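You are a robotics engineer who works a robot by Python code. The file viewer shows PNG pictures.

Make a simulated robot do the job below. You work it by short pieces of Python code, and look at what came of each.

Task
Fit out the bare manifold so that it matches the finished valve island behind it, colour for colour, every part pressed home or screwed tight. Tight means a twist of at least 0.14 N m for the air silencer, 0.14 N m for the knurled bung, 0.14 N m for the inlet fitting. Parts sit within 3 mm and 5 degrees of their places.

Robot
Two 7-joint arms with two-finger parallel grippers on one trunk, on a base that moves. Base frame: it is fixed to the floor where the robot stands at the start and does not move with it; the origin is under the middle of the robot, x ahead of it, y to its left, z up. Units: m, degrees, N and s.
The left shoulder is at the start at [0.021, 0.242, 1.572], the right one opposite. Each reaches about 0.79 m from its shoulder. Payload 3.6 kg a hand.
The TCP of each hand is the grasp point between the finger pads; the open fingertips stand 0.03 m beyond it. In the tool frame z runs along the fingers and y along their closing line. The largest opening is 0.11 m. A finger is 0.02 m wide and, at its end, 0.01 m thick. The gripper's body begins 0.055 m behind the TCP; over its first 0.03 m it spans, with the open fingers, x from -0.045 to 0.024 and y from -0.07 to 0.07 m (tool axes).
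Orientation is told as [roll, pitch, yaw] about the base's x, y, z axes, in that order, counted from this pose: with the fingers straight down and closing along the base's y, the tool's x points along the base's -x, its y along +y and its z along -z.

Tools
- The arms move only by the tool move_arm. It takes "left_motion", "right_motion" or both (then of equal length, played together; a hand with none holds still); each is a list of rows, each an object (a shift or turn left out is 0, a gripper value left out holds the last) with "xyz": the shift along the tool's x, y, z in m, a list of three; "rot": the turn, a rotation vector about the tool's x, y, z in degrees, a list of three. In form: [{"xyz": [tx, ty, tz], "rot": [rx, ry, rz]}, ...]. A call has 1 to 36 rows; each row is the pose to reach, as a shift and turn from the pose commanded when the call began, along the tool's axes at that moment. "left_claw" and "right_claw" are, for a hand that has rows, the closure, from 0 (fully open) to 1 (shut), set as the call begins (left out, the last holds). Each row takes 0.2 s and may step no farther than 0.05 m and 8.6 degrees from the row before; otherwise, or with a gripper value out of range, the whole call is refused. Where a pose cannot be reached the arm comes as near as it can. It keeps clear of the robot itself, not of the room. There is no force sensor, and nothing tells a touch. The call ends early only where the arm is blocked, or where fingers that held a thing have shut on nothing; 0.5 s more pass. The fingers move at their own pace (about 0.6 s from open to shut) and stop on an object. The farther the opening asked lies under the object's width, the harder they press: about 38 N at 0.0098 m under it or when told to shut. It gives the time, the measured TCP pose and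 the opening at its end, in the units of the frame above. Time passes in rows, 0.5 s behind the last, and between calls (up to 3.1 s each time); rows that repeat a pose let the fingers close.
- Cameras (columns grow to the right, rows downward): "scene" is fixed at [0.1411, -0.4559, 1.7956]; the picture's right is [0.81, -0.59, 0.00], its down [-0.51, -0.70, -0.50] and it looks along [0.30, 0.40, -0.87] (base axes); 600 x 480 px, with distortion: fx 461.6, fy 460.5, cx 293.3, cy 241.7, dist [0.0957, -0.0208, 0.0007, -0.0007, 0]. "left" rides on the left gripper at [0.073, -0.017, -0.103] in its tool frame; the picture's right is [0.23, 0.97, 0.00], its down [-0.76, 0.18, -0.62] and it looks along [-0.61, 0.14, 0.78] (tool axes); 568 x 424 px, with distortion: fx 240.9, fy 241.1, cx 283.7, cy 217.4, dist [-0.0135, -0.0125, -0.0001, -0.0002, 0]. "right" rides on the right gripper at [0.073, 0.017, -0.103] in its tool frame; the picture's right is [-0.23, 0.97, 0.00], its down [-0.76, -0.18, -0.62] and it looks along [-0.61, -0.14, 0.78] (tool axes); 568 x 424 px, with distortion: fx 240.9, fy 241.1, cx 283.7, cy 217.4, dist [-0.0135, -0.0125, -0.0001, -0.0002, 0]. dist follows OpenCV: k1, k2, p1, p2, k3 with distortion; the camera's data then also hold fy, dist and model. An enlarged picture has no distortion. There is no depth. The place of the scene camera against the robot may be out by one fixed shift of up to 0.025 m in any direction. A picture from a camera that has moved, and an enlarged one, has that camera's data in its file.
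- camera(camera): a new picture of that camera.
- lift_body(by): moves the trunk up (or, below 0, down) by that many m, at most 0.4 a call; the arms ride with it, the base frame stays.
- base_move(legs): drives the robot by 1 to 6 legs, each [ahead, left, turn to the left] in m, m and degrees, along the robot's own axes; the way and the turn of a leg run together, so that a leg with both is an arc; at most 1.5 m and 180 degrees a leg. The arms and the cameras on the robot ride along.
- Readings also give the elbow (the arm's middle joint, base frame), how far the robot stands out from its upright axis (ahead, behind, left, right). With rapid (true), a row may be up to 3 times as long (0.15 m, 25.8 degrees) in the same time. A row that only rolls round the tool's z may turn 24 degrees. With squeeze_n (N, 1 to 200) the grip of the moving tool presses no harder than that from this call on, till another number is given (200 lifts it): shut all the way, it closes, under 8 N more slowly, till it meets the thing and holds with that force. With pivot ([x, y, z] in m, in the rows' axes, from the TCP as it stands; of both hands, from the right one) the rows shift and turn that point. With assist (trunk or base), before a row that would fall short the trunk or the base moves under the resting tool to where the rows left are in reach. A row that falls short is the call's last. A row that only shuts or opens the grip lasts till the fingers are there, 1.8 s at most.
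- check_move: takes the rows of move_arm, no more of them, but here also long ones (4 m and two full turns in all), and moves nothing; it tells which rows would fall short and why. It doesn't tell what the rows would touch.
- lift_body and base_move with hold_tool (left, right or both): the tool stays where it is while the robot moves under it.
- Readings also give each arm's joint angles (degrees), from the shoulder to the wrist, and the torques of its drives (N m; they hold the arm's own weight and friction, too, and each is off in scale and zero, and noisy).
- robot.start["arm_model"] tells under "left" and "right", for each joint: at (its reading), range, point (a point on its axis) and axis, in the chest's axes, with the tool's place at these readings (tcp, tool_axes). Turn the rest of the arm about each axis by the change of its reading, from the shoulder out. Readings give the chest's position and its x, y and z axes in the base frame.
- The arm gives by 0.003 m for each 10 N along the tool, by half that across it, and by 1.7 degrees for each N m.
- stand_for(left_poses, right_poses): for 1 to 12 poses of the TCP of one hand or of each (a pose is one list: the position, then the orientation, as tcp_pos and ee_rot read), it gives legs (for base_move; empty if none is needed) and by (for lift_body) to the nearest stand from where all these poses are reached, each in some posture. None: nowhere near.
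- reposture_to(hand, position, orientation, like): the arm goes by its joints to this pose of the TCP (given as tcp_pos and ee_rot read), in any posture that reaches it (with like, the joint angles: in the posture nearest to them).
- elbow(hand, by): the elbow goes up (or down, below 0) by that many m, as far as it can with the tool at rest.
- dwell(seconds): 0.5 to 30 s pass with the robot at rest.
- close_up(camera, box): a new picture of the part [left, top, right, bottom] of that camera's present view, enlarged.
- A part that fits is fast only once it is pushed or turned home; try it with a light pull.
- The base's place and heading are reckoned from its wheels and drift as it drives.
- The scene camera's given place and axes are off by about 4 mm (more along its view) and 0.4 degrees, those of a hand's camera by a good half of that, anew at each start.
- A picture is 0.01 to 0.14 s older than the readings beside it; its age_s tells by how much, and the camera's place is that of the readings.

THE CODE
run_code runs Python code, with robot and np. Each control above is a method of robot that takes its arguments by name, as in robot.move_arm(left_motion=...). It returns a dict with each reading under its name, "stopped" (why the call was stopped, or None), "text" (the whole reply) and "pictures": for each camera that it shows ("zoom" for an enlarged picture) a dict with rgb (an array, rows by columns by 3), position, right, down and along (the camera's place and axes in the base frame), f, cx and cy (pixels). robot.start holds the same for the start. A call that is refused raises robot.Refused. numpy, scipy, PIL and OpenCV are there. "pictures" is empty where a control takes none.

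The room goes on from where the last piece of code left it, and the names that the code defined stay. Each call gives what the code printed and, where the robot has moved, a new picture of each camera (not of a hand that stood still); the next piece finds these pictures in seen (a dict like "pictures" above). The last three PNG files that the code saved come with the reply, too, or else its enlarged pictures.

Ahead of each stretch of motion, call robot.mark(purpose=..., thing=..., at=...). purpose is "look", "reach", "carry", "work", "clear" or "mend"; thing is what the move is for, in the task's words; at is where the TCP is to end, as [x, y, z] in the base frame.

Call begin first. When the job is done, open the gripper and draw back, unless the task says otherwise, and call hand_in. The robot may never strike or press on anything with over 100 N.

Request:
begin()

```text
The code runs in /workdir/runs/start0.
t: 0.0
left_tcp_pos: [0.2896, 0.4745, 1.2169]
left_ee_rot: [0.0, 0.0, 0.0]
left_width: 0.1098
left_joint angles: [-16.7, 59.2, 9.3, 110.0, 95.5, -111.6, 48.9]
left_joint torques: [4.7, 8.44, 5.78, 2.13, 0.05, -0.04, 0.15]
left_elbow: [0.0027, 0.5123, 1.4145]
right_tcp_pos: [0.2703, -0.4941, 1.0599]
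right_ee_rot: [-0.1, 0.0, 0.0]
right_width: 0.1101
right_joint angles: [-6.5, 60.6, -24.4, 85.6, 78.2, -70.7, 28.6]
right_joint torques: [4.83, 10.67, 3.15, 1.62, -0.2, -0.22, -0.25]
right_elbow: [0.0258, -0.5075, 1.4069]
trunk travel left (down, up): [-0.685, 0.078]
robot x, y, heading: [-0.0026, 0.0029, 0.0]
stands out: [0.349, 0.284, 0.583, 0.578]
chest position: [0.0009, -0.0003, 1.5723]
chest axes: [[1.0, 0.0, -0.0017], [0.0, 1.0, 0.0], [0.0017, 0.0, 1.0]]
at 0 s; pictures: scene, right, left
```

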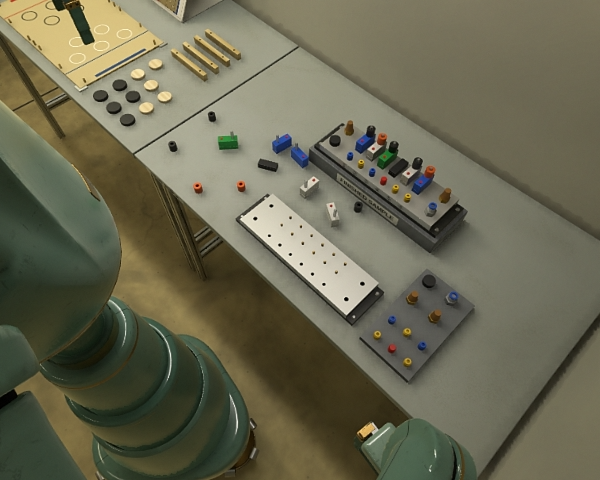

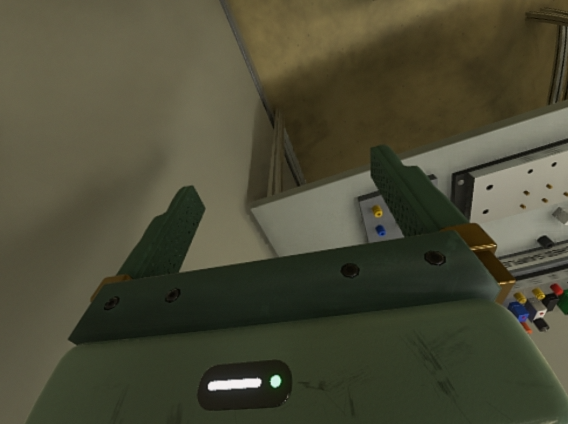

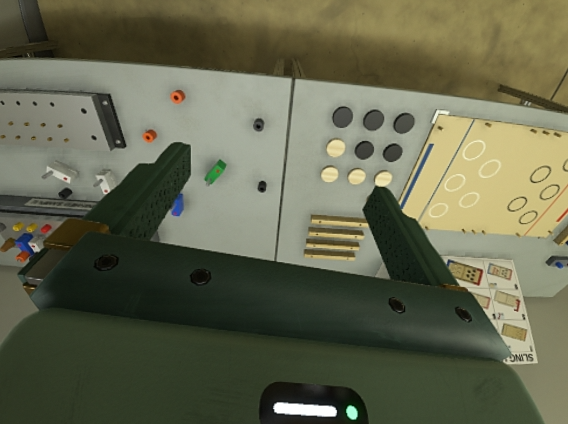

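```python
from PIL import Image
import cv2
print(robot.start.keys())
print(robot.start['arm_model'])
for k,p in robot.start['pictures'].items():
    print(k,{a:b for a,b in p.items() if a!='rgb'})
Z={}
def zoom(cam,box,name):
    r=robot.close_up(camera=cam,box=box)
    p=r['pictures']['zoom']; Z[name]=p
    Image.fromarray(p['rgb']).save(name+'.png')
    return p
p=zoom('scene',[300,110,480,254],'s1')
print({a:b for a,b in p.items() if a!='rgb'},p['rgb'].shape)
zoom('scene',[345,260,495,390],'s2')
zoom('scene',[160,90,380,240],'s3')
```

```text
dict_keys(['stopped', 'text', 't', 'left_tcp_pos', 'left_ee_rot', 'left_width', 'left_joint angles', 'left_joint torques', 'left_elbow', 'right_tcp_pos', 'right_ee_rot', 'right_width', 'right_joint angles', 'right_joint torques', 'right_elbow', 'trunk travel left (down, up)', 'robot x, y, heading', 'stands out', 'chest position', 'chest axes', 'pictures', 'arm_model'])
{'left': {'at': [-16.7, 59.19, 9.31, 110.03, 95.47, -111.59, 48.86], 'range': [[-66.0, 170.0], [-23.0, 147.0], [-147.0, 147.0], [2.0, 144.0], [-164.0, 164.0], [-164.0, 164.0], [-172.0, 172.0]], 'point': [[0.0197, 0.1737, 0.0003], [0.0197, 0.2417, 0.0003], [0.0059, 0.3221, -0.0457], [0.0025, 0.5121, -0.1572], [0.0983, 0.5165, -0.1697], [0.2894, 0.4741, -0.1645], [0.2895, 0.4742, -0.2195]], 'axis': [[0.0, -1.0, 0.0], [0.9579, 0.0, -0.2872], [0.1471, -0.8588, 0.4907], [-0.0885, -0.5055, -0.8583], [-0.976, 0.2163, -0.0267], [-0.6525, -0.57, 0.4993], [-0.0011, -0.0002, 1.0]], 'slides': [False, False, False, False, False, False, False], 'tcp': [0.2896, 0.4742, -0.3545], 'tool_axes': [[-1.0, -0.0003, -0.0011], [-0.0003, 1.0, 0.0002], [0.0011, 0.0002, -1.0]]}, 'right': {'at': [-6.54, 60.63, -24.37, 85.63, 78.23, -70.72, 28.57], 'range': [[-66.0, 170.0], [-23.0, 147.0], [-147.0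, 147.0], [2.0, 144.0], [-164.0, 164.0], [-164.0, 164.0], [-172.0, 172.0]], 'point': [[0.0197, -0.1737, 0.0003], [0.0197, -0.2417, 0.0003], [0.0145, -0.3233, -0.0454], [0.0275, -0.5077, -0.1652], [0.103, -0.521, -0.2241], [0.2709, -0.4945, -0.3214], [0.271, -0.4945, -0.3764]], 'axis': [[0.0, -1.0, 0.0], [-0.9935, 0.0, 0.1137], [-0.0558, -0.8714, -0.4873], [0.5002, -0.4468, 0.7417], [0.8574, 0.1355, -0.4965], [0.4143, -0.7608, -0.4995], [0.0014, -0.0002, -1.0]], 'slides': [False, False, False, False, False, False, False], 'tcp': [0.2712, -0.4945, -0.5114], 'tool_axes': [[-1.0, 0.0007, -0.0014], [0.0007, 1.0, -0.0002], [0.0014, -0.0002, -1.0]]}}
scene {'position': array([ 0.1411, -0.4559,  1.7956]), 'right': array([ 0.805 , -0.5932,  0.    ]), 'down': array([-0.5142, -0.6978, -0.4987]), 'along': array([ 0.2959,  0.4015, -0.8668]), 'f': 461.6, 'cx': 293.3, 'cy': 241.7, 'fy': 460.5, 'dist': array([ 0.0957, -0.0208,  0.0007, -0.0007,  0.    ]), 'model': 'radial', 'age_s': 0.026}
right {'position': array([ 0.1979, -0.476 ,  1.1649]), 'right': array([ 2.288e-01,  9.735e-01, -4.000e-04]), 'down': array([ 0.762 , -0.1788,  0.6224]), 'along': array([ 0.6058, -0.1427, -0.7828]), 'f': 240.9, 'cx': 283.7, 'cy': 217.4, 'fy': 241.1, 'dist': array([-0.0135, -0.0125, -0.0001, -0.0002,  0.    ]), 'model': 'radial', 'age_s': 0.051}
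left {'position': array([0.2152, 0.4569, 1.32  ]), 'right': array([-2.260e-01,  9.741e-01,  6.000e-04]), 'down': array([0.7619, 0.1764, 0.6232]), 'along': array([ 0.6069,  0.1414, -0.7821]), 'f': 240.9, 'cx': 283.7, 'cy': 217.4, 'fy': 241.1, 'dist': array([-0.0135, -0.0125, -0.0001, -0.0002,  0.    ]), 'model': 'radial', 'age_s': 0.049}
{'position': array([ 0.1411, -0.4559,  1.7956]), 'right': array([ 0.805 , -0.5932,  0.    ]), 'down': array([-0.5142, -0.6978, -0.4987]), 'along': array([ 0.2959,  0.4015, -0.8668]), 'f': 1540.5, 'cx': -18.5, 'cy': 437.5, 'age_s': 0.026} (479, 600, 3)
at 0 s; pictures: s1.png, s2.png, s3.png
```

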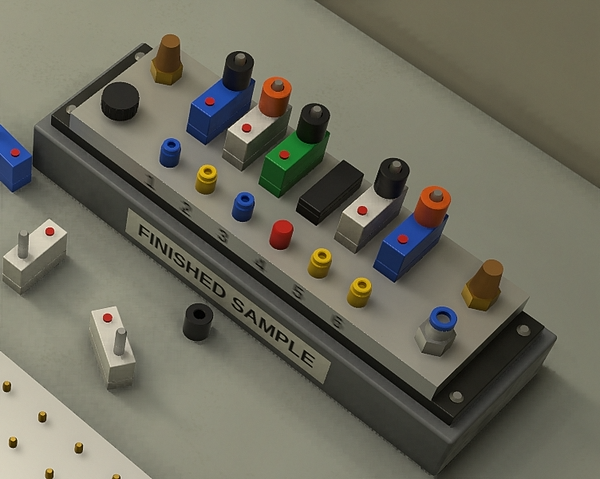

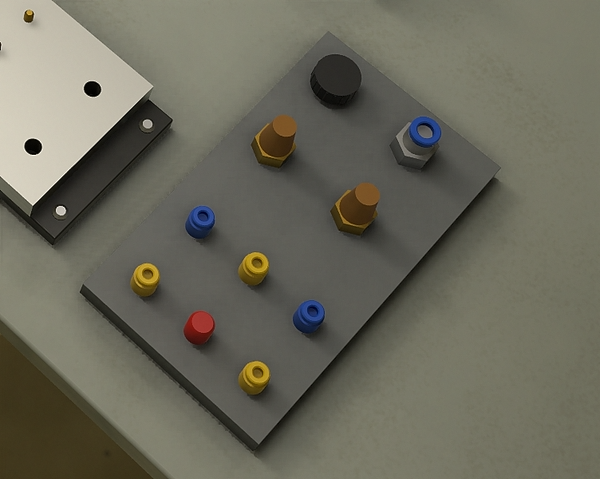

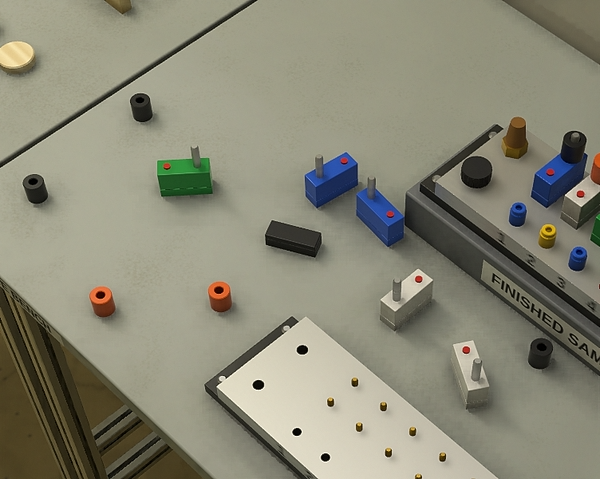

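```python
zoom('scene',[225,185,395,330],'m0')
zoom('scene',[320,112,420,192],'sa')
zoom('scene',[375,150,475,230],'sb')
```

```text
at 0 s; pictures: m0.png, sa.png, sb.png
```

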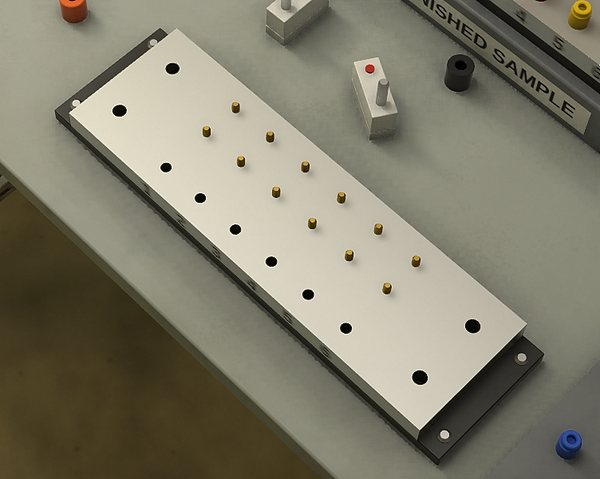

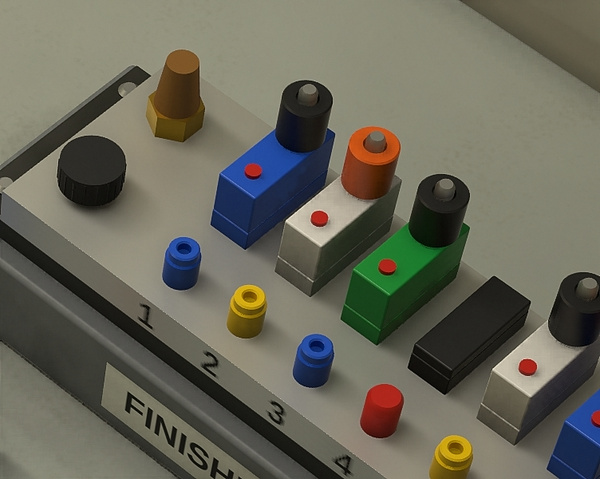

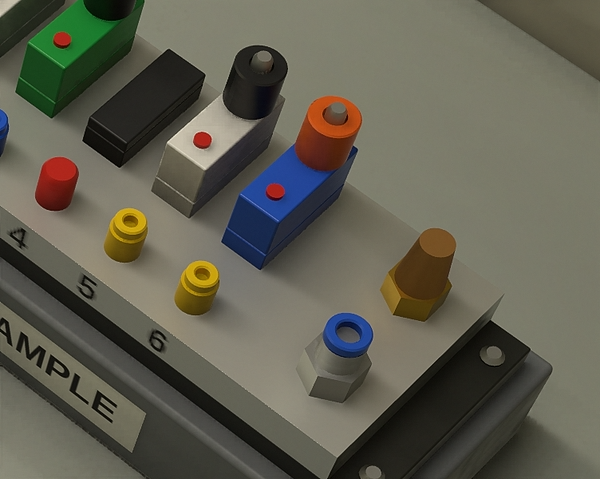

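```python
zoom('left',[0,70,150,182],'l0')
zoom('left',[130,70,290,230],'l1')
zoom('right',[430,140,568,244],'r0')
for k in ['l0','l1','r0']: print({a:b for a,b in Z[k].items() if a!='rgb'},Z[k]['rgb'].shape)
```

```text
{'position': array([0.2152, 0.4569, 1.32  ]), 'right': array([-2.260e-01,  9.741e-01,  6.000e-04]), 'down': array([0.7619, 0.1764, 0.6232]), 'along': array([ 0.6069,  0.1414, -0.7821]), 'f': 783.6, 'cx': 1005.2, 'cy': 529.4, 'age_s': 0.049} (421, 568, 3)
{'position': array([0.2152, 0.4569, 1.32  ]), 'right': array([-2.260e-01,  9.741e-01,  6.000e-04]), 'down': array([0.7619, 0.1764, 0.6232]), 'along': array([ 0.6069,  0.1414, -0.7821]), 'f': 623.2, 'cx': 478.2, 'cy': 388.2, 'age_s': 0.049} (421, 568, 3)
{'position': array([ 0.1979, -0.476 ,  1.1649]), 'right': array([ 2.288e-01,  9.735e-01, -4.000e-04]), 'down': array([ 0.762 , -0.1788,  0.6224]), 'along': array([ 0.6058, -0.1427, -0.7828]), 'f': 883.8, 'cx': -540.9, 'cy': 309.7, 'age_s': 0.051} (421, 568, 3)
at 0 s; pictures: l0.png, l1.png, r0.png
```

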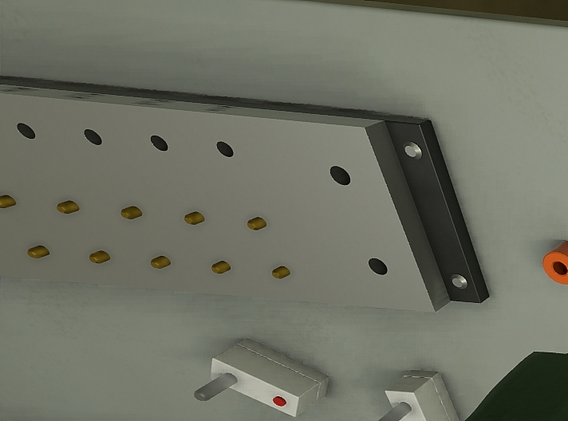

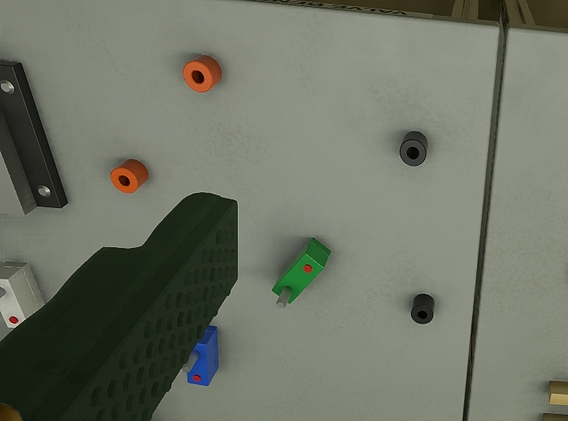

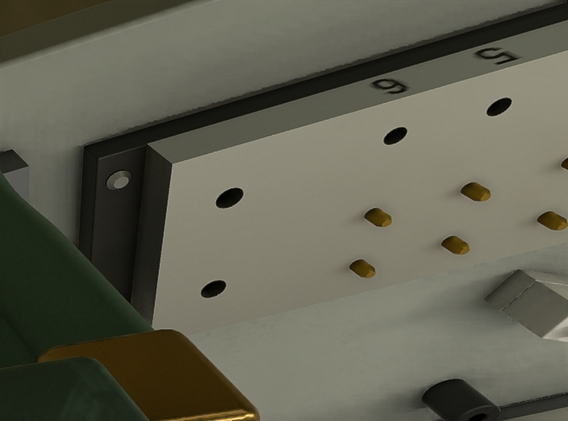

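```python
from scipy.spatial.transform import Rotation as Rot
from scipy.optimize import least_squares
np.set_printoptions(precision=4,suppress=True,linewidth=160)
def ray(p,uv):
    uv=np.array(uv,float)
    if 'dist' in p:
        K=np.array([[p['f'],0,p['cx']],[0,p['fy'],p['cy']],[0,0,1]])
        x,y=cv2.undistortPoints(uv.reshape(1,1,2),K,np.array(p['dist'],float)).ravel()
    else:
        x=(uv[0]-p['cx'])/p['f'];y=(uv[1]-p['cy'])/p['f']
    d=x*np.array(p['right'])+y*np.array(p['down'])+np.array(p['along'])
    return np.array(p['position'],float),d/np.linalg.norm(d)
def proj(p,X):
    X=np.atleast_2d(X)-np.array(p['position'])
    z=X@p['along'];x=X@p['right']/z;y=X@p['down']/z
    if 'dist' in p:
        k1,k2,p1,p2,k3=p['dist'];r=x*x+y*y;g=1+k1*r+k2*r*r+k3*r**3
        x,y=x*g+2*p1*x*y+p2*(r+2*x*x),y*g+p1*(r+2*y*y)+2*p2*x*y
        return np.c_[p['f']*x+p['cx'],p['fy']*y+p['cy']].squeeze()
    return np.c_[p['f']*x+p['cx'],p['f']*y+p['cy']].squeeze()
def onz(p,uv,z):
    o,d=ray(p,uv);return o+d*(z-o[2])/d[2]
def tri(*obs):
    A=np.zeros((3,3));b=np.zeros(3);rs=[ray(p,uv) for p,uv in obs]
    for o,d in rs:
        M=np.eye(3)-np.outer(d,d);A+=M;b+=M@o
    X=np.linalg.solve(A,b)
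    return X,[round(float(np.linalg.norm(np.cross(X-o,d))),4) for o,d in rs]
def darkc(p,uv,r=14):
    g=p['rgb'].astype(float).mean(2);u,v=int(uv[0]),int(uv[1])
    u0,v0=max(u-r,0),max(v-r,0)
    w=g[v0:v+r+1,u0:u+r+1]
    bg=np.median(np.r_[w[0],w[-1],w[:,0],w[:,-1]]);lo=np.percentile(w,3)
    m=(w<(bg+lo)/2+0.1*(bg-lo)).astype(np.uint8)
    n,lab,st,c=cv2.connectedComponentsWithStats(m)
    i=1+np.argmax(st[1:,4]);return c[i]+[u0,v0]
m0=Z['m0'];l0=Z['l0'];r0=Z['r0']
S={'FL':(119,110),'BL':(172,68),'h1':(166,167),'h2':(200,198),'h3':(235,229),'h4':(271,261),'h5':(308,294),'h6':(346,328),'FR':(420,377),'BR':(473,326)}
L={'FL':(340,175),'BL':(378,266),'h1':(225,149),'h2':(159,143),'h3':(93,137),'h4':(26,131)}
R={'FR':(229,197),'BR':(213,289),'h6':(395,135),'h5':(499,106)}
S={k:darkc(m0,v) for k,v in S.items()};L={k:darkc(l0,v,17) for k,v in L.items()};R={k:darkc(r0,v,19) for k,v in R.items()}
for k in L: print(k,tri((m0,S[k]),(l0,L[k])))
for k in R: print(k,tri((m0,S[k]),(r0,R[k])))
```

```text
FL (array([0.4304, 0.1017, 0.8272]), [0.0044, 0.0044])
BL (array([0.4845, 0.1093, 0.8271]), [0.0045, 0.0045])
h1 (array([0.4301, 0.0404, 0.8269]), [0.0046, 0.0046])
h2 (array([0.4353, 0.0044, 0.8266]), [0.0047, 0.0047])
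h3 (array([ 0.4405, -0.0317,  0.8264]), [0.0048, 0.0048])
h4 (array([ 0.4457, -0.0679,  0.8262]), [0.0049, 0.0049])
FR (array([ 0.4738, -0.1978,  0.8331]), [0.0037, 0.0037])
BR (array([ 0.5285, -0.189 ,  0.8312]), [0.0039, 0.0039])
h6 (array([ 0.456 , -0.14  ,  0.8338]), [0.0033, 0.0033])
h5 (array([ 0.4507, -0.1043,  0.834 ]), [0.003, 0.003])
at 0 s; pictures: none, as the robot has not moved
```

```python
def adj(p,dp,dr):
    q=dict(p);Rm=Rot.from_rotvec(dr).as_matrix()
    q['position']=np.array(p['position'])+dp
    for k in ['right','down','along']: q[k]=Rm@np.array(p[k])
    return q
keys=list(S)
def res(x):
    z=x[0];cs=adj(m0,x[1:4],x[4:7]);cl=adj(l0,x[7:10],x[10:13]);cr=adj(r0,x[13:16],x[16:19])
    P={k:np.r_[x[19+2*i:21+2*i],z] for i,k in enumerate(keys)}
    r=[]
    for k in S:r+=list((proj(cs,P[k])-S[k])/0.4)
    for k in L:r+=list((proj(cl,P[k])-L[k])/0.4)
    for k in R:r+=list((proj(cr,P[k])-R[k])/0.4)
    r+=list(x[1:4]/0.015)+list(x[4:7]/0.006)+list(x[7:10]/0.002)+list(x[10:13]/0.003)+list(x[13:16]/0.002)+list(x[16:19]/0.003)
    return np.array(r)
x0=np.r_[0.83,np.zeros(18),np.concatenate([onz(m0,S[k],0.83)[:2] for k in keys])]
s=least_squares(res,x0,x_scale=0.001);x=s.x
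print(s.cost,x[:19]);print(np.sqrt(np.diag(np.linalg.inv(s.jac.T@s.jac)))[:23])
P={k:np.r_[x[19+2*i:21+2*i],x[0]] for i,k in enumerate(keys)}
for k in P:print(k,P[k])
SC=(x[1:4].copy(),x[4:7].copy())
def sc(p): return adj(p,*SC)
d=P['h1']-P['h6'];print(np.linalg.norm(d)/5,np.degrees(np.arctan2(d[1],d[0]))-90)
print(np.linalg.norm(P['FL']-P['FR']),np.linalg.norm(P['BL']-P['BR']),np.linalg.norm(P['FL']-P['BL']),np.linalg.norm(P['FR']-P['BR']))
zoom('scene',[285,165,375,237],'va')
zoom('scene',[208,110,318,198],'vb')
zoom('scene',[380,262,480,342],'ta')
```

```text
2.43920231081356 [ 0.8303 -0.003   0.0077 -0.0121  0.0018  0.0011 -0.003   0.0014 -0.      0.0006 -0.0016 -0.0019  0.002  -0.0013 -0.0001 -0.0004 -0.0011  0.0004  0.0017]
[0.0025 0.0053 0.0052 0.0047 0.0047 0.0051 0.0029 0.0017 0.002  0.0018 0.0023 0.0027 0.0024 0.0017 0.002  0.0018 0.0025 0.0026 0.0025 0.0021 0.0018 0.0022
 0.0018]
FL [0.428  0.1031 0.8303]
BL [0.4816 0.1108 0.8303]
h1 [0.4276 0.0424 0.8303]
h2 [0.4326 0.0068 0.8303]
h3 [ 0.4377 -0.0289  0.8303]
h4 [ 0.4428 -0.0646  0.8303]
h5 [ 0.4478 -0.1002  0.8303]
h6 [ 0.4529 -0.1359  0.8303]
FR [ 0.4703 -0.1941  0.8303]
BR [ 0.5235 -0.1865  0.8303]
0.03601438479477146 8.077856477461935
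0.300156330344117 0.30017922041248707 0.05417781855766432 0.05375571138666255
at 0 s; pictures: va.png, vb.png, ta.png
```

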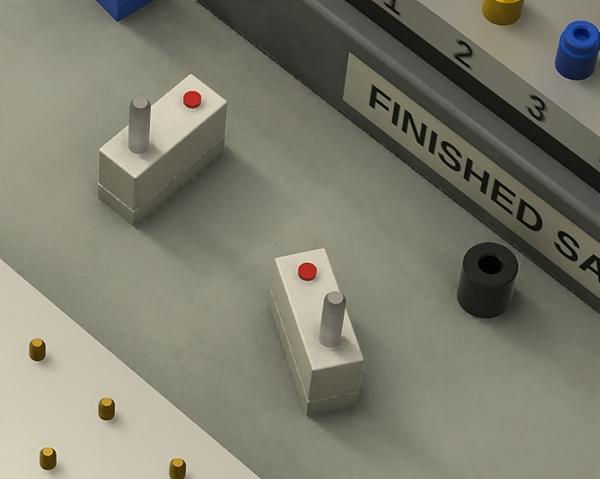

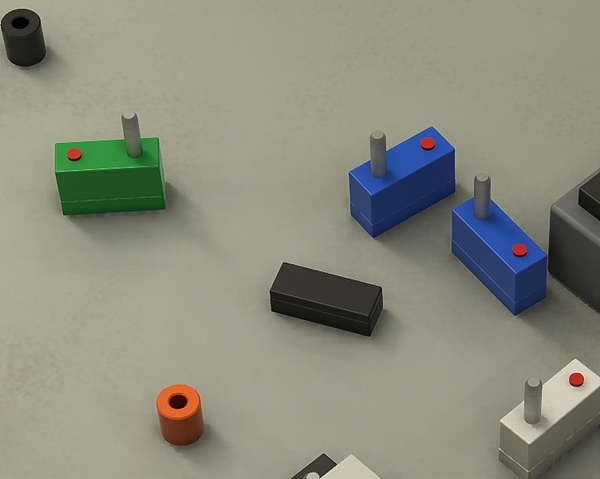

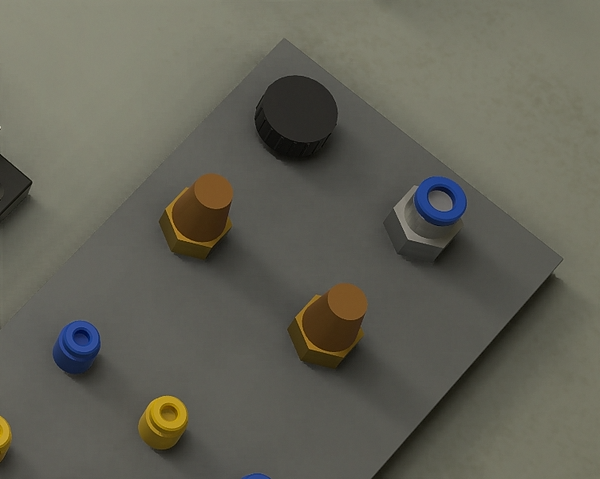

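```python
def crop(p,box,s,name=None,pts=None,lines=None,grid=False):
    u0,v0,u1,v1=box
    M=np.array([[s,0,-u0*s],[0,s,-v0*s]],float)
    im=cv2.warpAffine(p['rgb'],M,(int((u1-u0)*s),int((v1-v0)*s)),flags=cv2.INTER_CUBIC)
    q=dict(p);q['f']=p['f']*s;q['cx']=(p['cx']-u0)*s;q['cy']=(p['cy']-v0)*s
    if 'fy' in p:q['fy']=p['fy']*s
    q['rgb']=im
    if name: show(q,name,pts,lines)
    return q
def show(q,name,pts=None,lines=None,gamma=1.0):
    im=(255*(q['rgb']/255.)**gamma).astype(np.uint8).copy()
    if lines is not None:
        for l in lines:
            uv=np.atleast_2d(proj(q,np.array(l)))
            cv2.polylines(im,[(uv*16).round().astype(np.int32)],False,(0,255,255),1,cv2.LINE_AA,4)
    if pts is not None:
        for uv in np.atleast_2d(proj(q,np.array(pts))):
            cv2.drawMarker(im,(int(round(uv[0])),int(round(uv[1]))),(255,0,255),cv2.MARKER_CROSS,9,1)
    if name: Image.fromarray(im).save(name+'.png')
    return im
p=zoom('scene',[325,275,405,339],'mc');show(crop(p,[100,100,500,400],2),'mc',gamma=0.6)
p=zoom('scene',[355,305,455,385],'tb');show(crop(p,[0,0,600,480],1.5),'tb',gamma=0.7)
p=zoom('right',[345,180,425,240],'r1')
```

```text
at 0 s; pictures: mc.png, tb.png, r1.png
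```

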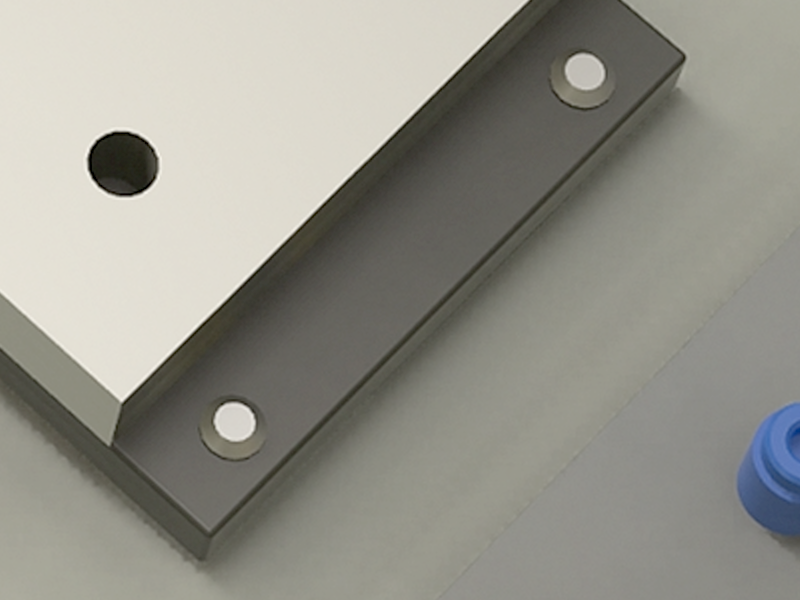

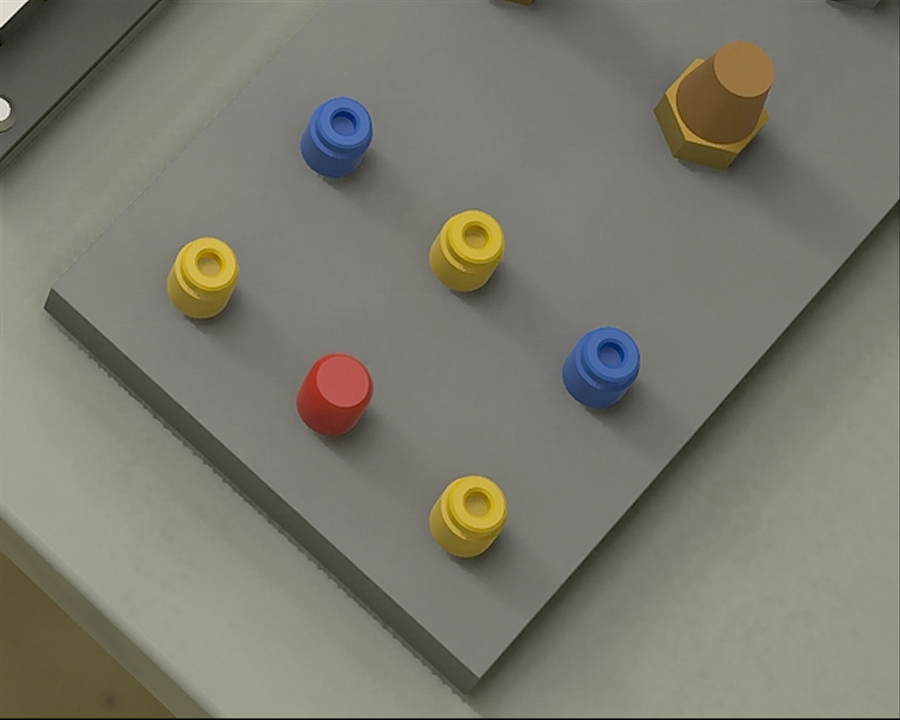

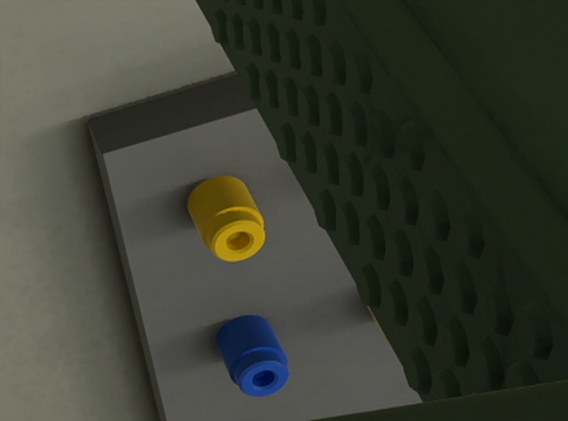

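```python
CL=(x[7:10].copy(),x[10:13].copy());CR=(x[13:16].copy(),x[16:19].copy())
def zat(p,uv,xy):
    o,d=ray(p,uv);t=((np.array(xy[:2])-o[:2])@d[:2])/(d[:2]@d[:2]);X=o+t*d
    return round(X[2],4),round(float(np.linalg.norm(X[:2]-xy[:2])),4)
ZM=0.8303
mc=sc(crop(Z['mc'],[100,100,500,400],2));tb=sc(crop(Z['tb'],[0,0,600,480],1.5));r1=adj(Z['r1'],*CR)
a=onz(mc,(121,404),ZM);print(a,zat(mc,(111,446),a))
zb=zat(mc,(111,446),a)[0];b=onz(mc,(210,534),zb);print(b,zat(mc,(204,561),b))
rr=adj(r0,*CR);a=onz(rr,(172,163),ZM);print(a,zat(rr,(147,143),a))
ll=adj(l0,*CL);a=onz(ll,(366,127),ZM);print(a,zat(ll,(386,121),a))
print('hole dia',np.linalg.norm(onz(mc,(88,164),ZM)-onz(mc,(159,164),ZM)))
print('tray corner top',tri((tb,(479,677)),(r1,(104,154))),'bot',tri((tb,(469,695)),(r1,(88,119))))
print('yellow top',tri((tb,(477,501)),(r1,(238,241))),'blue',tri((tb,(611,353)),(r1,(264,378))))
l1=adj(Z['l1'],*CL);s3=sc(Z['s3']);vb=sc(Z['vb']);va=sc(Z['va']);ta=sc(Z['ta'])
print('orange1',tri((s3,(100,295)),(l1,(198,77))));print('orange2',tri((vb,(178,401)),(l1,(124,180))))
print('black1',tri((s3,(33,181)),(l1,(412,153))));print('black2',tri((vb,(20,22)),(l1,(422,314))))
print('green red',tri((vb,(74,154)),(l1,(307,268))),'tip',tri((vb,(129,116)),(l1,(281,303))))
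print('white red',tri((va,(307,271)),(ll,(279,401))),'tip',tri((va,(335,297)),(ll,(199,396))))
show(crop(va,[70,50,270,250],4),'c1');show(crop(va,[240,220,540,430],3.5),'c2',gamma=0.7);show(crop(ta,[140,60,490,380],3),'c3',gamma=0.7)
```

```text
[ 0.4459 -0.2231  0.8303] (np.float64(0.8133), 0.0002)
[ 0.449  -0.2424  0.8133] (np.float64(0.802), 0.0003)
[ 0.446  -0.2229  0.8303] (np.float64(0.8126), 0.0001)
[0.3964 0.1251 0.8303] (np.float64(0.8124), 0.0004)
hole dia 0.010537100322786899
tray corner top (array([ 0.461 , -0.4021,  0.818 ]), [0.0002, 0.0002]) bot (array([ 0.4617, -0.4025,  0.8015]), [0.0006, 0.0006])
yellow top (array([ 0.483 , -0.3738,  0.8339]), [0.0001, 0.0001]) blue (array([ 0.5321, -0.3668,  0.8339]), [0.0003, 0.0003])
orange1 (array([0.3678, 0.2805, 0.821 ]), [0.0001, 0.0001])
orange2 (array([0.4609, 0.2186, 0.8211]), [0.0001, 0.0001])
black1 (array([0.3862, 0.4424, 0.8214]), [0.0, 0.0])
black2 (array([0.5312, 0.4757, 0.8199]), [0.0003, 0.0003])
green red (array([0.5   , 0.3699, 0.8327]), [0.0002, 0.0002]) tip (array([0.5257, 0.3544, 0.8563]), [0.0001, 0.0001])
white red (array([0.6001, 0.0202, 0.833 ]), [0.0004, 0.0004]) tip (array([ 0.5883, -0.0075,  0.8587]), [0.0001, 0.0001])
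at 0 s; pictures: c1.png, c2.png, c3.png
```

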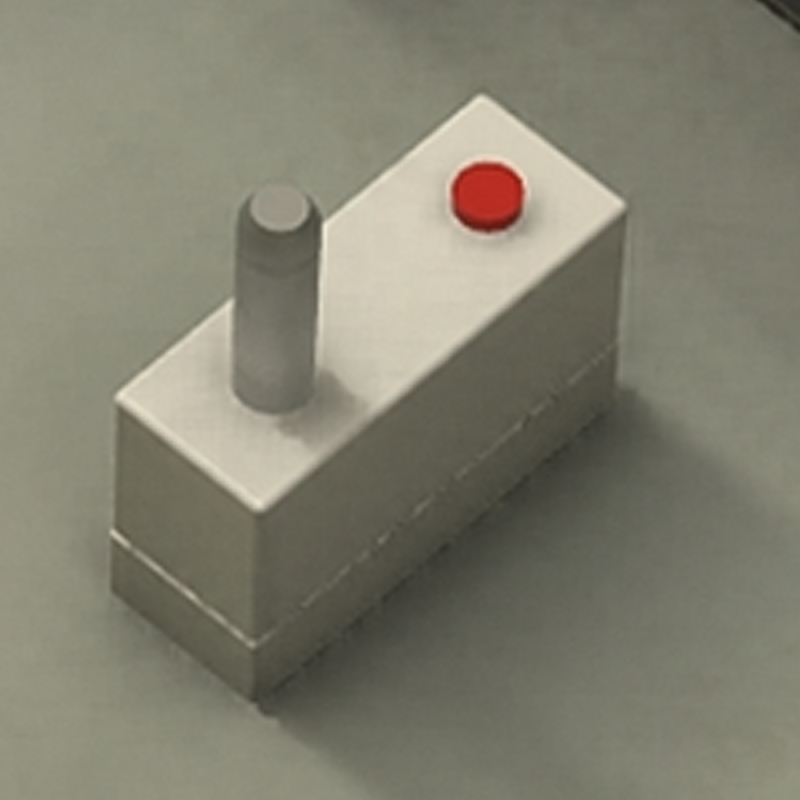

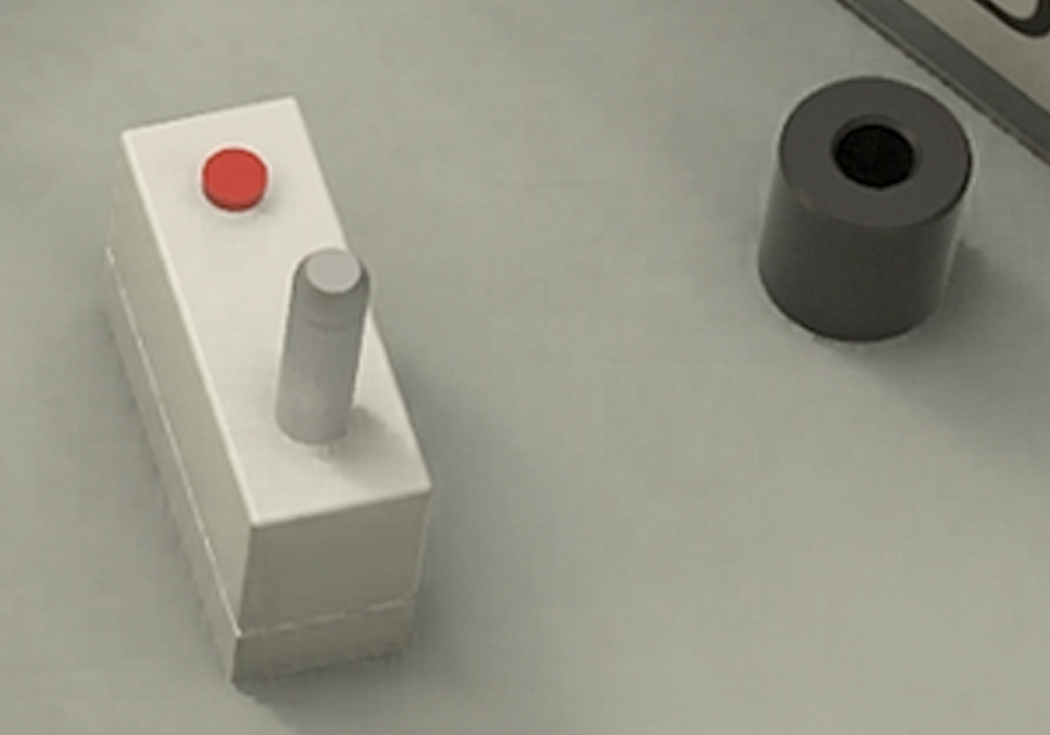

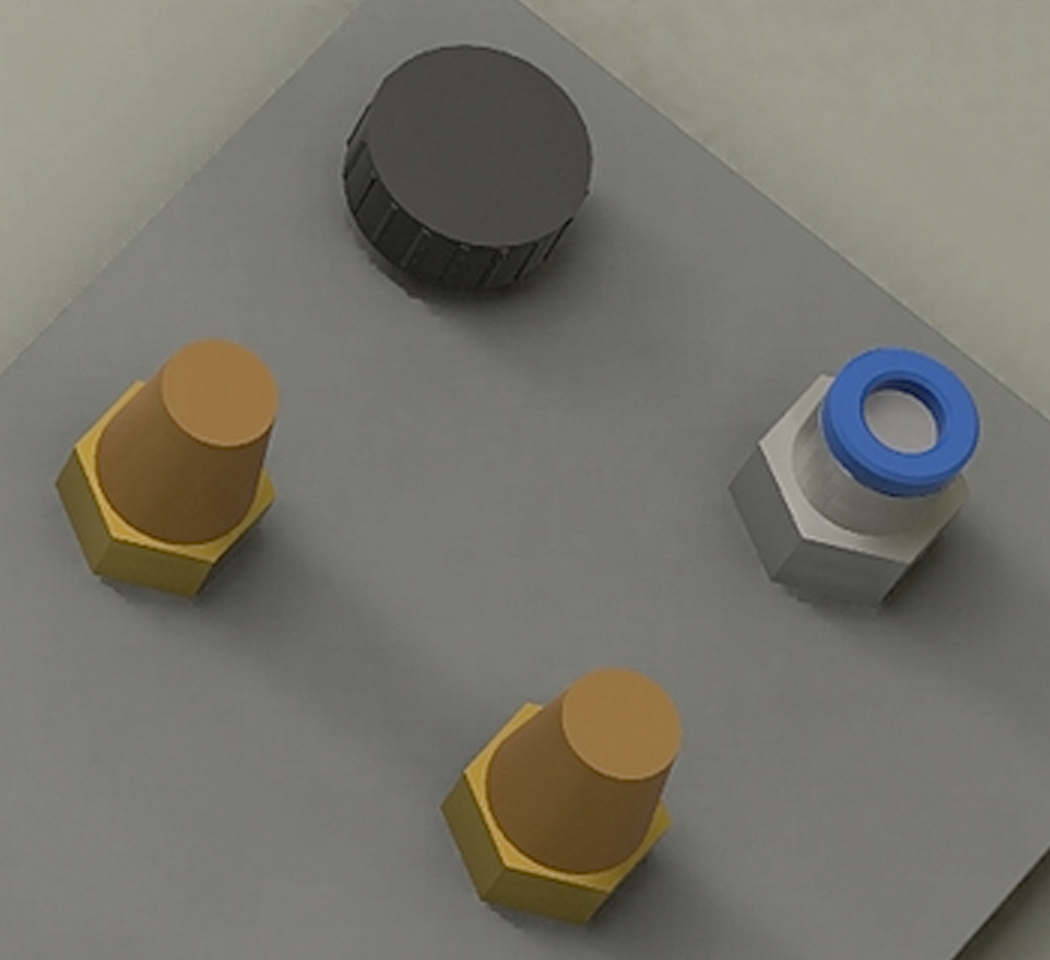

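```python
ZT=0.8015
c1=crop(va,[70,50,270,250],4);c2=crop(va,[240,220,540,430],3.5);c3=crop(ta,[140,60,490,380],3)
b=onz(c1,(254,706),ZT);print('valve top',zat(c1,(260,513),b))
b=onz(c2,(231,682),ZT);print('valve top',zat(c2,(252,526),b))
ZV=0.8315
def rect(p,uvs,z):
    C=np.array([onz(p,u,z) for u in uvs]);e=[C[(i+1)%4]-C[i] for i in range(4)]
    print(' c',C.mean(0),'sides',[round(float(np.linalg.norm(k)),4) for k in e],'ang',[round(float(np.degrees(np.arctan2(k[1],k[0]))),1) for k in e]);return C
C=rect(c1,[(114,399),(482,92),(629,205),(260,514)],ZV)
print('red',onz(c1,(488,192),ZV+0.0015)-C.mean(0),'pin base',onz(c1,(273,382),ZV)-C.mean(0),zat(c1,(280,207),onz(c1,(273,382),ZV)))
print('pin dia',np.linalg.norm(onz(c1,(232,382),ZV)-onz(c1,(315,382),ZV)))
C=rect(c2,[(121,132),(295,96),(432,488),(252,526)],ZV)
t=onz(c2,(875,151),0.8215);print('coil',t,np.linalg.norm(onz(c2,(779,151),0.8215)-onz(c2,(972,151),0.8215)),zat(c2,(853,265),t))
ZTR=0.8178
for nm,top,w,hexb,hext in [('silA',(220,392),(162,278),[(56,485),(97,573),(194,599)],[(77,446),(116,535),(213,560),(274,496),(139,381)]),
    ('silB',(622,724),(562,682),[(441,808),(483,900),(585,926)],[(465,771),(507,865),(609,891),(671,824),(528,703)]),
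    ('inlet',(902,415),(826,979),[(729,490),(773,581),(877,608)],[(759,444),(803,538),(908,563),(970,495),(823,375)])]:
    B=[onz(c3,u,ZTR) for u in hexb];zh=[zat(c3,u,b)[0] for u,b in zip(hext,B)];T=[onz(c3,u,np.mean(zh)) for u in hext]
    c=(T[0]+T[3]+T[2]+T[4])/4;zt=zat(c3,top,c)
    print(nm,c,'hex top',zh,'top',zt,'topdia',np.linalg.norm(onz(c3,(w[0],top[1]),zt[0])-onz(c3,(w[1],top[1]),zt[0])),'corner r',[round(float(np.linalg.norm(k-c)),4) for k in T],'ang',[round(float(np.degrees(np.arctan2(*(k-c)[1::-1]))%60),1) for k in T])
b=onz(c3,(455,192),ZTR);print('bung',b,zat(c3,(480,146),b),np.linalg.norm(onz(c3,(368,146),0.83)-onz(c3,(593,146),0.83)))
for nm,u in [('y1',(211,261)),('r',(342,378)),('y3',(477,501)),('b1',(344,121)),('y2',(476,234)),('b2',(611,353))]:print(nm,onz(tb,u,0.8339))
print('fit dia',np.linalg.norm(onz(tb,(430,524),0.82)-onz(tb,(500,524),0.82)))
p=zoom('scene',[270,208,370,288],'pins');show(crop(p,[0,0,600,480],1.6),'pins')
p=zoom('scene',[255,120,330,180],'vc');show(crop(p,[0,0,600,480],1.6),'vc',gamma=0.6)
p=zoom('scene',[195,100,270,160],'vd');show(crop(p,[0,0,600,480],1.6),'vd',gamma=0.7)
```

```text
valve top (np.float64(0.8332), 0.0001)
valve top (np.float64(0.8326), 0.0001)
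 c [0.5985 0.1067 0.8315] sides [0.0517, 0.0196, 0.0516, 0.0194] ang [9.1, -81.2, -171.1, 98.9]
red [0.0162 0.0029 0.0015] pin base [-0.0135 -0.002   0.    ] (np.float64(0.8588), 0.0001)
pin dia 0.007964137067973947
 c [0.5933 0.0053 0.8315] sides [0.0194, 0.0515, 0.0197, 0.0515] ang [-22.7, -112.8, 157.3, 66.9]
coil [ 0.6631 -0.0129  0.8215] 0.020880877826200288 (np.float64(0.7995), 0.0002)
silA [ 0.5893 -0.2785  0.8299] hex top [np.float64(0.8302), np.float64(0.8297), np.float64(0.8299)] top (np.float64(0.8541), 0.0001) topdia 0.014044057710464262 corner r [0.0122, 0.012, 0.0123, 0.0122, 0.0124] ang [7.9, 8.9, 8.0, 7.2, 7.5]
silB [ 0.5977 -0.3379  0.8298] hex top [np.float64(0.8301), np.float64(0.8297), np.float64(0.8295)] top (np.float64(0.854), 0.0001) topdia 0.014219909353834104 corner r [0.0124, 0.0123, 0.0124, 0.0124, 0.0125] ang [7.9, 8.4, 8.0, 7.2, 7.6]
inlet [ 0.6569 -0.3294  0.8317] hex top [np.float64(0.8319), np.float64(0.8314), np.float64(0.8318)] top (np.float64(0.848), 0.0003) topdia 0.018610949766247765 corner r [0.0129, 0.0129, 0.0129, 0.0128, 0.013] ang [8.5, 8.5, 7.8, 7.8, 7.1]
bung [ 0.6504 -0.2698  0.8178] (np.float64(0.8313), 0.0002) 0.02839767854502965
y1 [ 0.4722 -0.2948  0.8339]
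r [ 0.4778 -0.3341  0.8339]
y3 [ 0.483  -0.3738  0.8339]
b1 [ 0.5211 -0.2878  0.8339]
y2 [ 0.5269 -0.3272  0.8339]
b2 [ 0.5322 -0.367   0.8339]
fit dia 0.016213818829338596
at 0 s; pictures: pins.png, vc.png, vd.png
```

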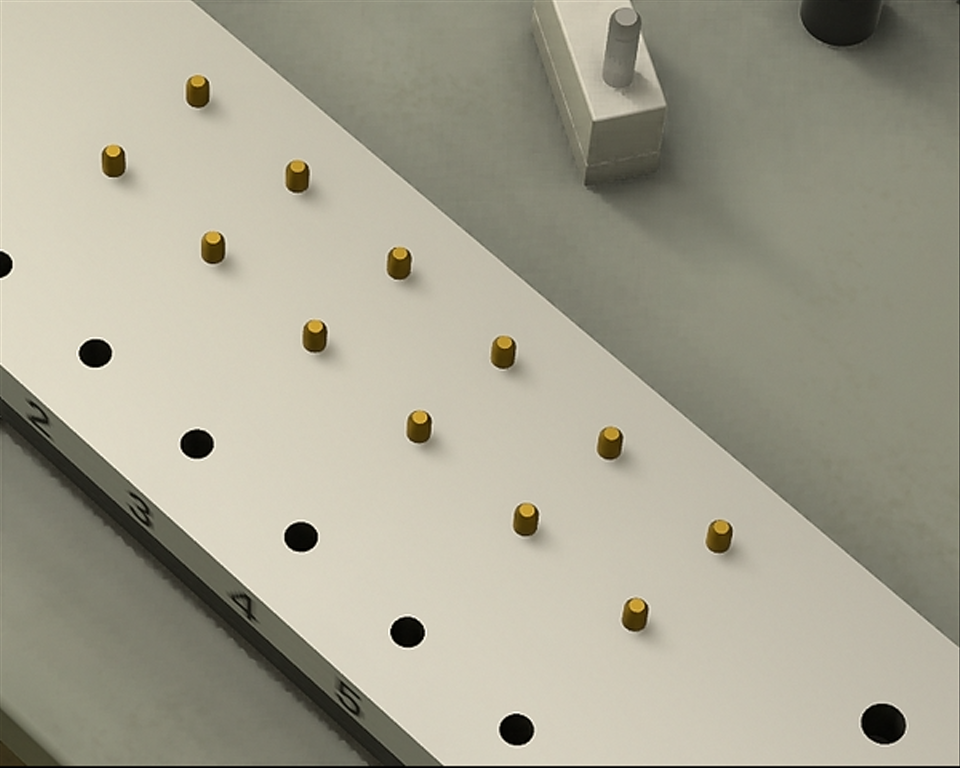

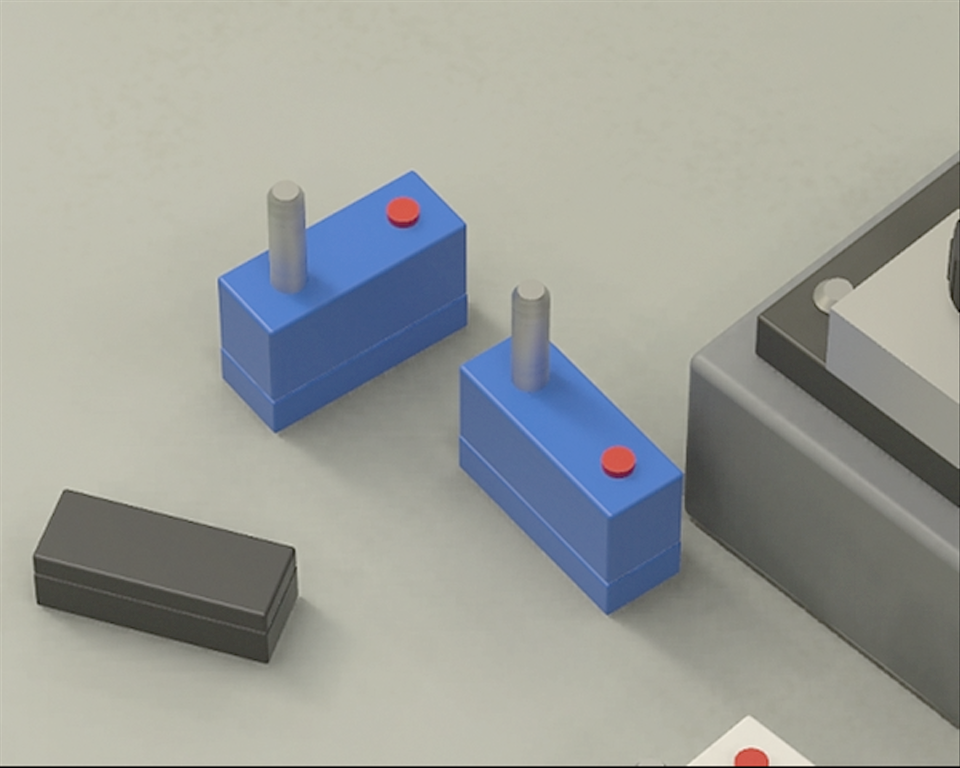

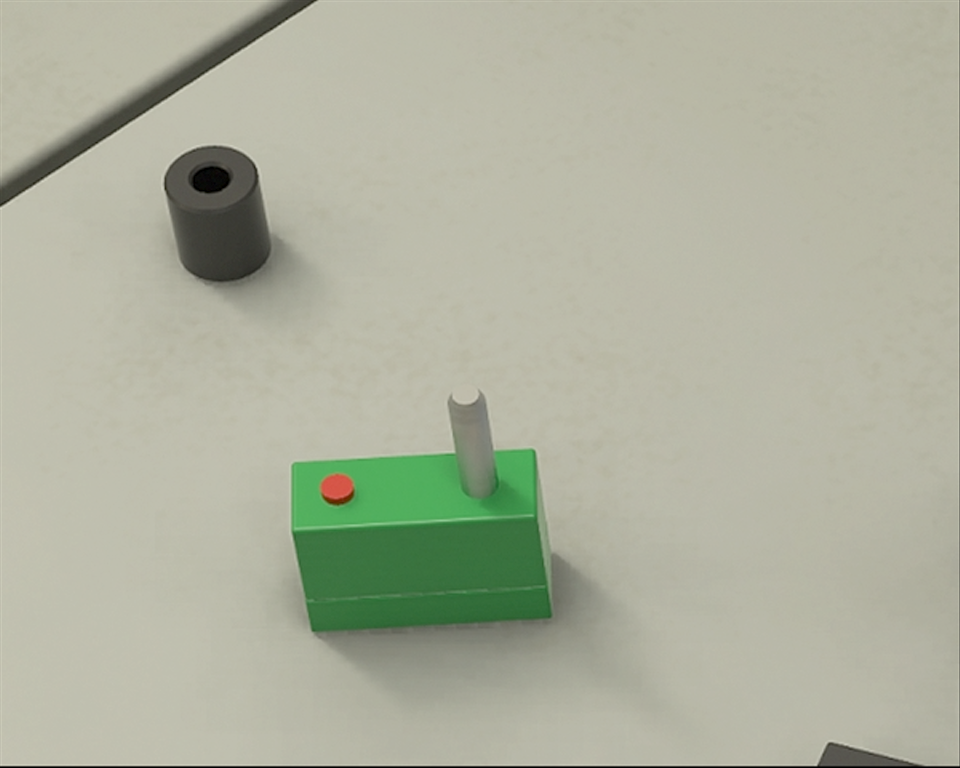

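```python
ZT=0.8003;ZV=0.832
pp=sc(crop(Z['pins'],[0,0,600,480],1.6));vc=sc(crop(Z['vc'],[0,0,600,480],1.6));vd=sc(crop(Z['vd'],[0,0,600,480],1.6))
YAW=8.08;ex=np.array([np.cos(np.radians(YAW)),np.sin(np.radians(YAW)),0]);ey=np.array([-ex[1],ex[0],0])
O=np.mean([P['h%d'%i] for i in range(1,7)],0);print('O',O)
def loc(X):return np.array([(X-O)@ex,(X-O)@ey,X[2]-O[2]])
for k in P:print(k,loc(P[k]))
b=onz(pp,(634.5,619),ZM);print('pin base',loc(b),zat(pp,(637,605),b));b=onz(pp,(718.5,541),ZM);print(loc(b),zat(pp,(721,526.5),b))
for u in [(113,150.5),(212,238),(315,326),(420,416.5),(527,510),(637,605),(198,80),(297,165.5),(400,253),(504,342),(611,433),(721,526.5)]:print(loc(onz(pp,u,ZM+0.007)))
print('pin d',np.linalg.norm(onz(pp,(622,619),ZM)-onz(pp,(647,619),ZM)),'hole d',np.linalg.norm(onz(pp,(499,729),ZM)-onz(pp,(534,729),ZM)))
print('blueA');rect(vc,[(218,279),(413,170),(467,224),(272,334)],ZV)
print('blueB');rect(vc,[(459,367),(610,517),(683,474),(531,326)],ZV)
b=onz(vc,(268,663),ZT);zb=zat(vc,(266,617),b);print('blank',zb);rect(vc,[(33,557),(265,617),(296,548),(65,490)],zb[0])
print('green');rect(vd,[(293,529),(537,516),(535,449),(292,463)],ZV)
b=onz(vc,(688,520),ZT);print('plinth corner',b,zat(vc,(692,360),b))
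s1=sc(Z['s1']);b2=onz(s1,(437,474),ZT);print(b2,zat(s1,(445,446),b2))
sa=sc(Z['sa']);sb=sc(Z['sb'])
for zs in [0.87,0.875,0.88]:
  print(zs,np.linalg.norm(onz(sa,(184,248),zs+0.016)-onz(sb,(202,273),zs+0.016))/5)
show(crop(sa,[30,30,360,300],3),'c1',gamma=0.7);show(crop(sb,[160,200,490,430],3),'c2',gamma=0.7);show(crop(sb,[0,0,330,270],3),'c3',gamma=0.6)
```

```text
O [ 0.4402 -0.0467  0.8303]
FL [0.009 0.15  0.   ]
BL [0.0631 0.1501 0.    ]
h1 [0.   0.09 0.  ]
h2 [-0.      0.0541  0.    ]
h3 [-0.     0.018  0.   ]
h4 [-0.     -0.0181  0.    ]
h5 [-0.    -0.054  0.   ]
h6 [ 0.   -0.09  0.  ]
FR [ 0.009  -0.1501  0.    ]
BR [ 0.0628 -0.1501  0.    ]
pin base [ 0.0413 -0.0902 -0.    ] (np.float64(0.8379), 0.0)
[ 0.0712 -0.0902 -0.    ] (np.float64(0.8379), 0.0001)
[0.0415 0.0903 0.007 ]
[0.0412 0.0542 0.007 ]
[0.0414 0.0182 0.007 ]
[ 0.0416 -0.0179  0.007 ]
[ 0.0414 -0.054   0.007 ]
[ 0.0415 -0.09    0.007 ]
[0.0717 0.0903 0.007 ]
[0.0714 0.0543 0.007 ]
[0.0715 0.018  0.007 ]
[ 0.0714 -0.0179  0.007 ]
[ 0.0714 -0.0539  0.007 ]
[ 0.0714 -0.09    0.007 ]
pin d 0.0059998283467867395 hole d 0.008286113306646073
blueA
 c [0.6289 0.2692 0.832 ] sides [0.0513, 0.0193, 0.0512, 0.0193] ang [0.2, -89.5, -179.8, 90.9]
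blueB
 c [0.6396 0.2031 0.832 ] sides [0.0511, 0.0191, 0.0511, 0.0189] ang [-88.9, 0.3, 91.3, -179.9]
blank (np.float64(0.8155), 0.0001)
 c [0.5586 0.2364 0.8155] sides [0.0514, 0.0193, 0.0514, 0.019] ang [-54.7, 34.9, 125.6, -145.1]
green
 c [0.513  0.3603 0.832 ] sides [0.0514, 0.0189, 0.0516, 0.0186] ang [-32.6, 58.2, 147.7, -121.3]
plinth corner [0.6599 0.1878 0.8003] (np.float64(0.8508), 0.0005)
[ 0.7214 -0.2137  0.8003] (np.float64(0.8377), 0.0041)
0.87 0.036423878019033476
0.875 0.03622096659396906
0.88 0.03601805516890466
at 0 s; pictures: c1.png, c2.png, c3.png
```

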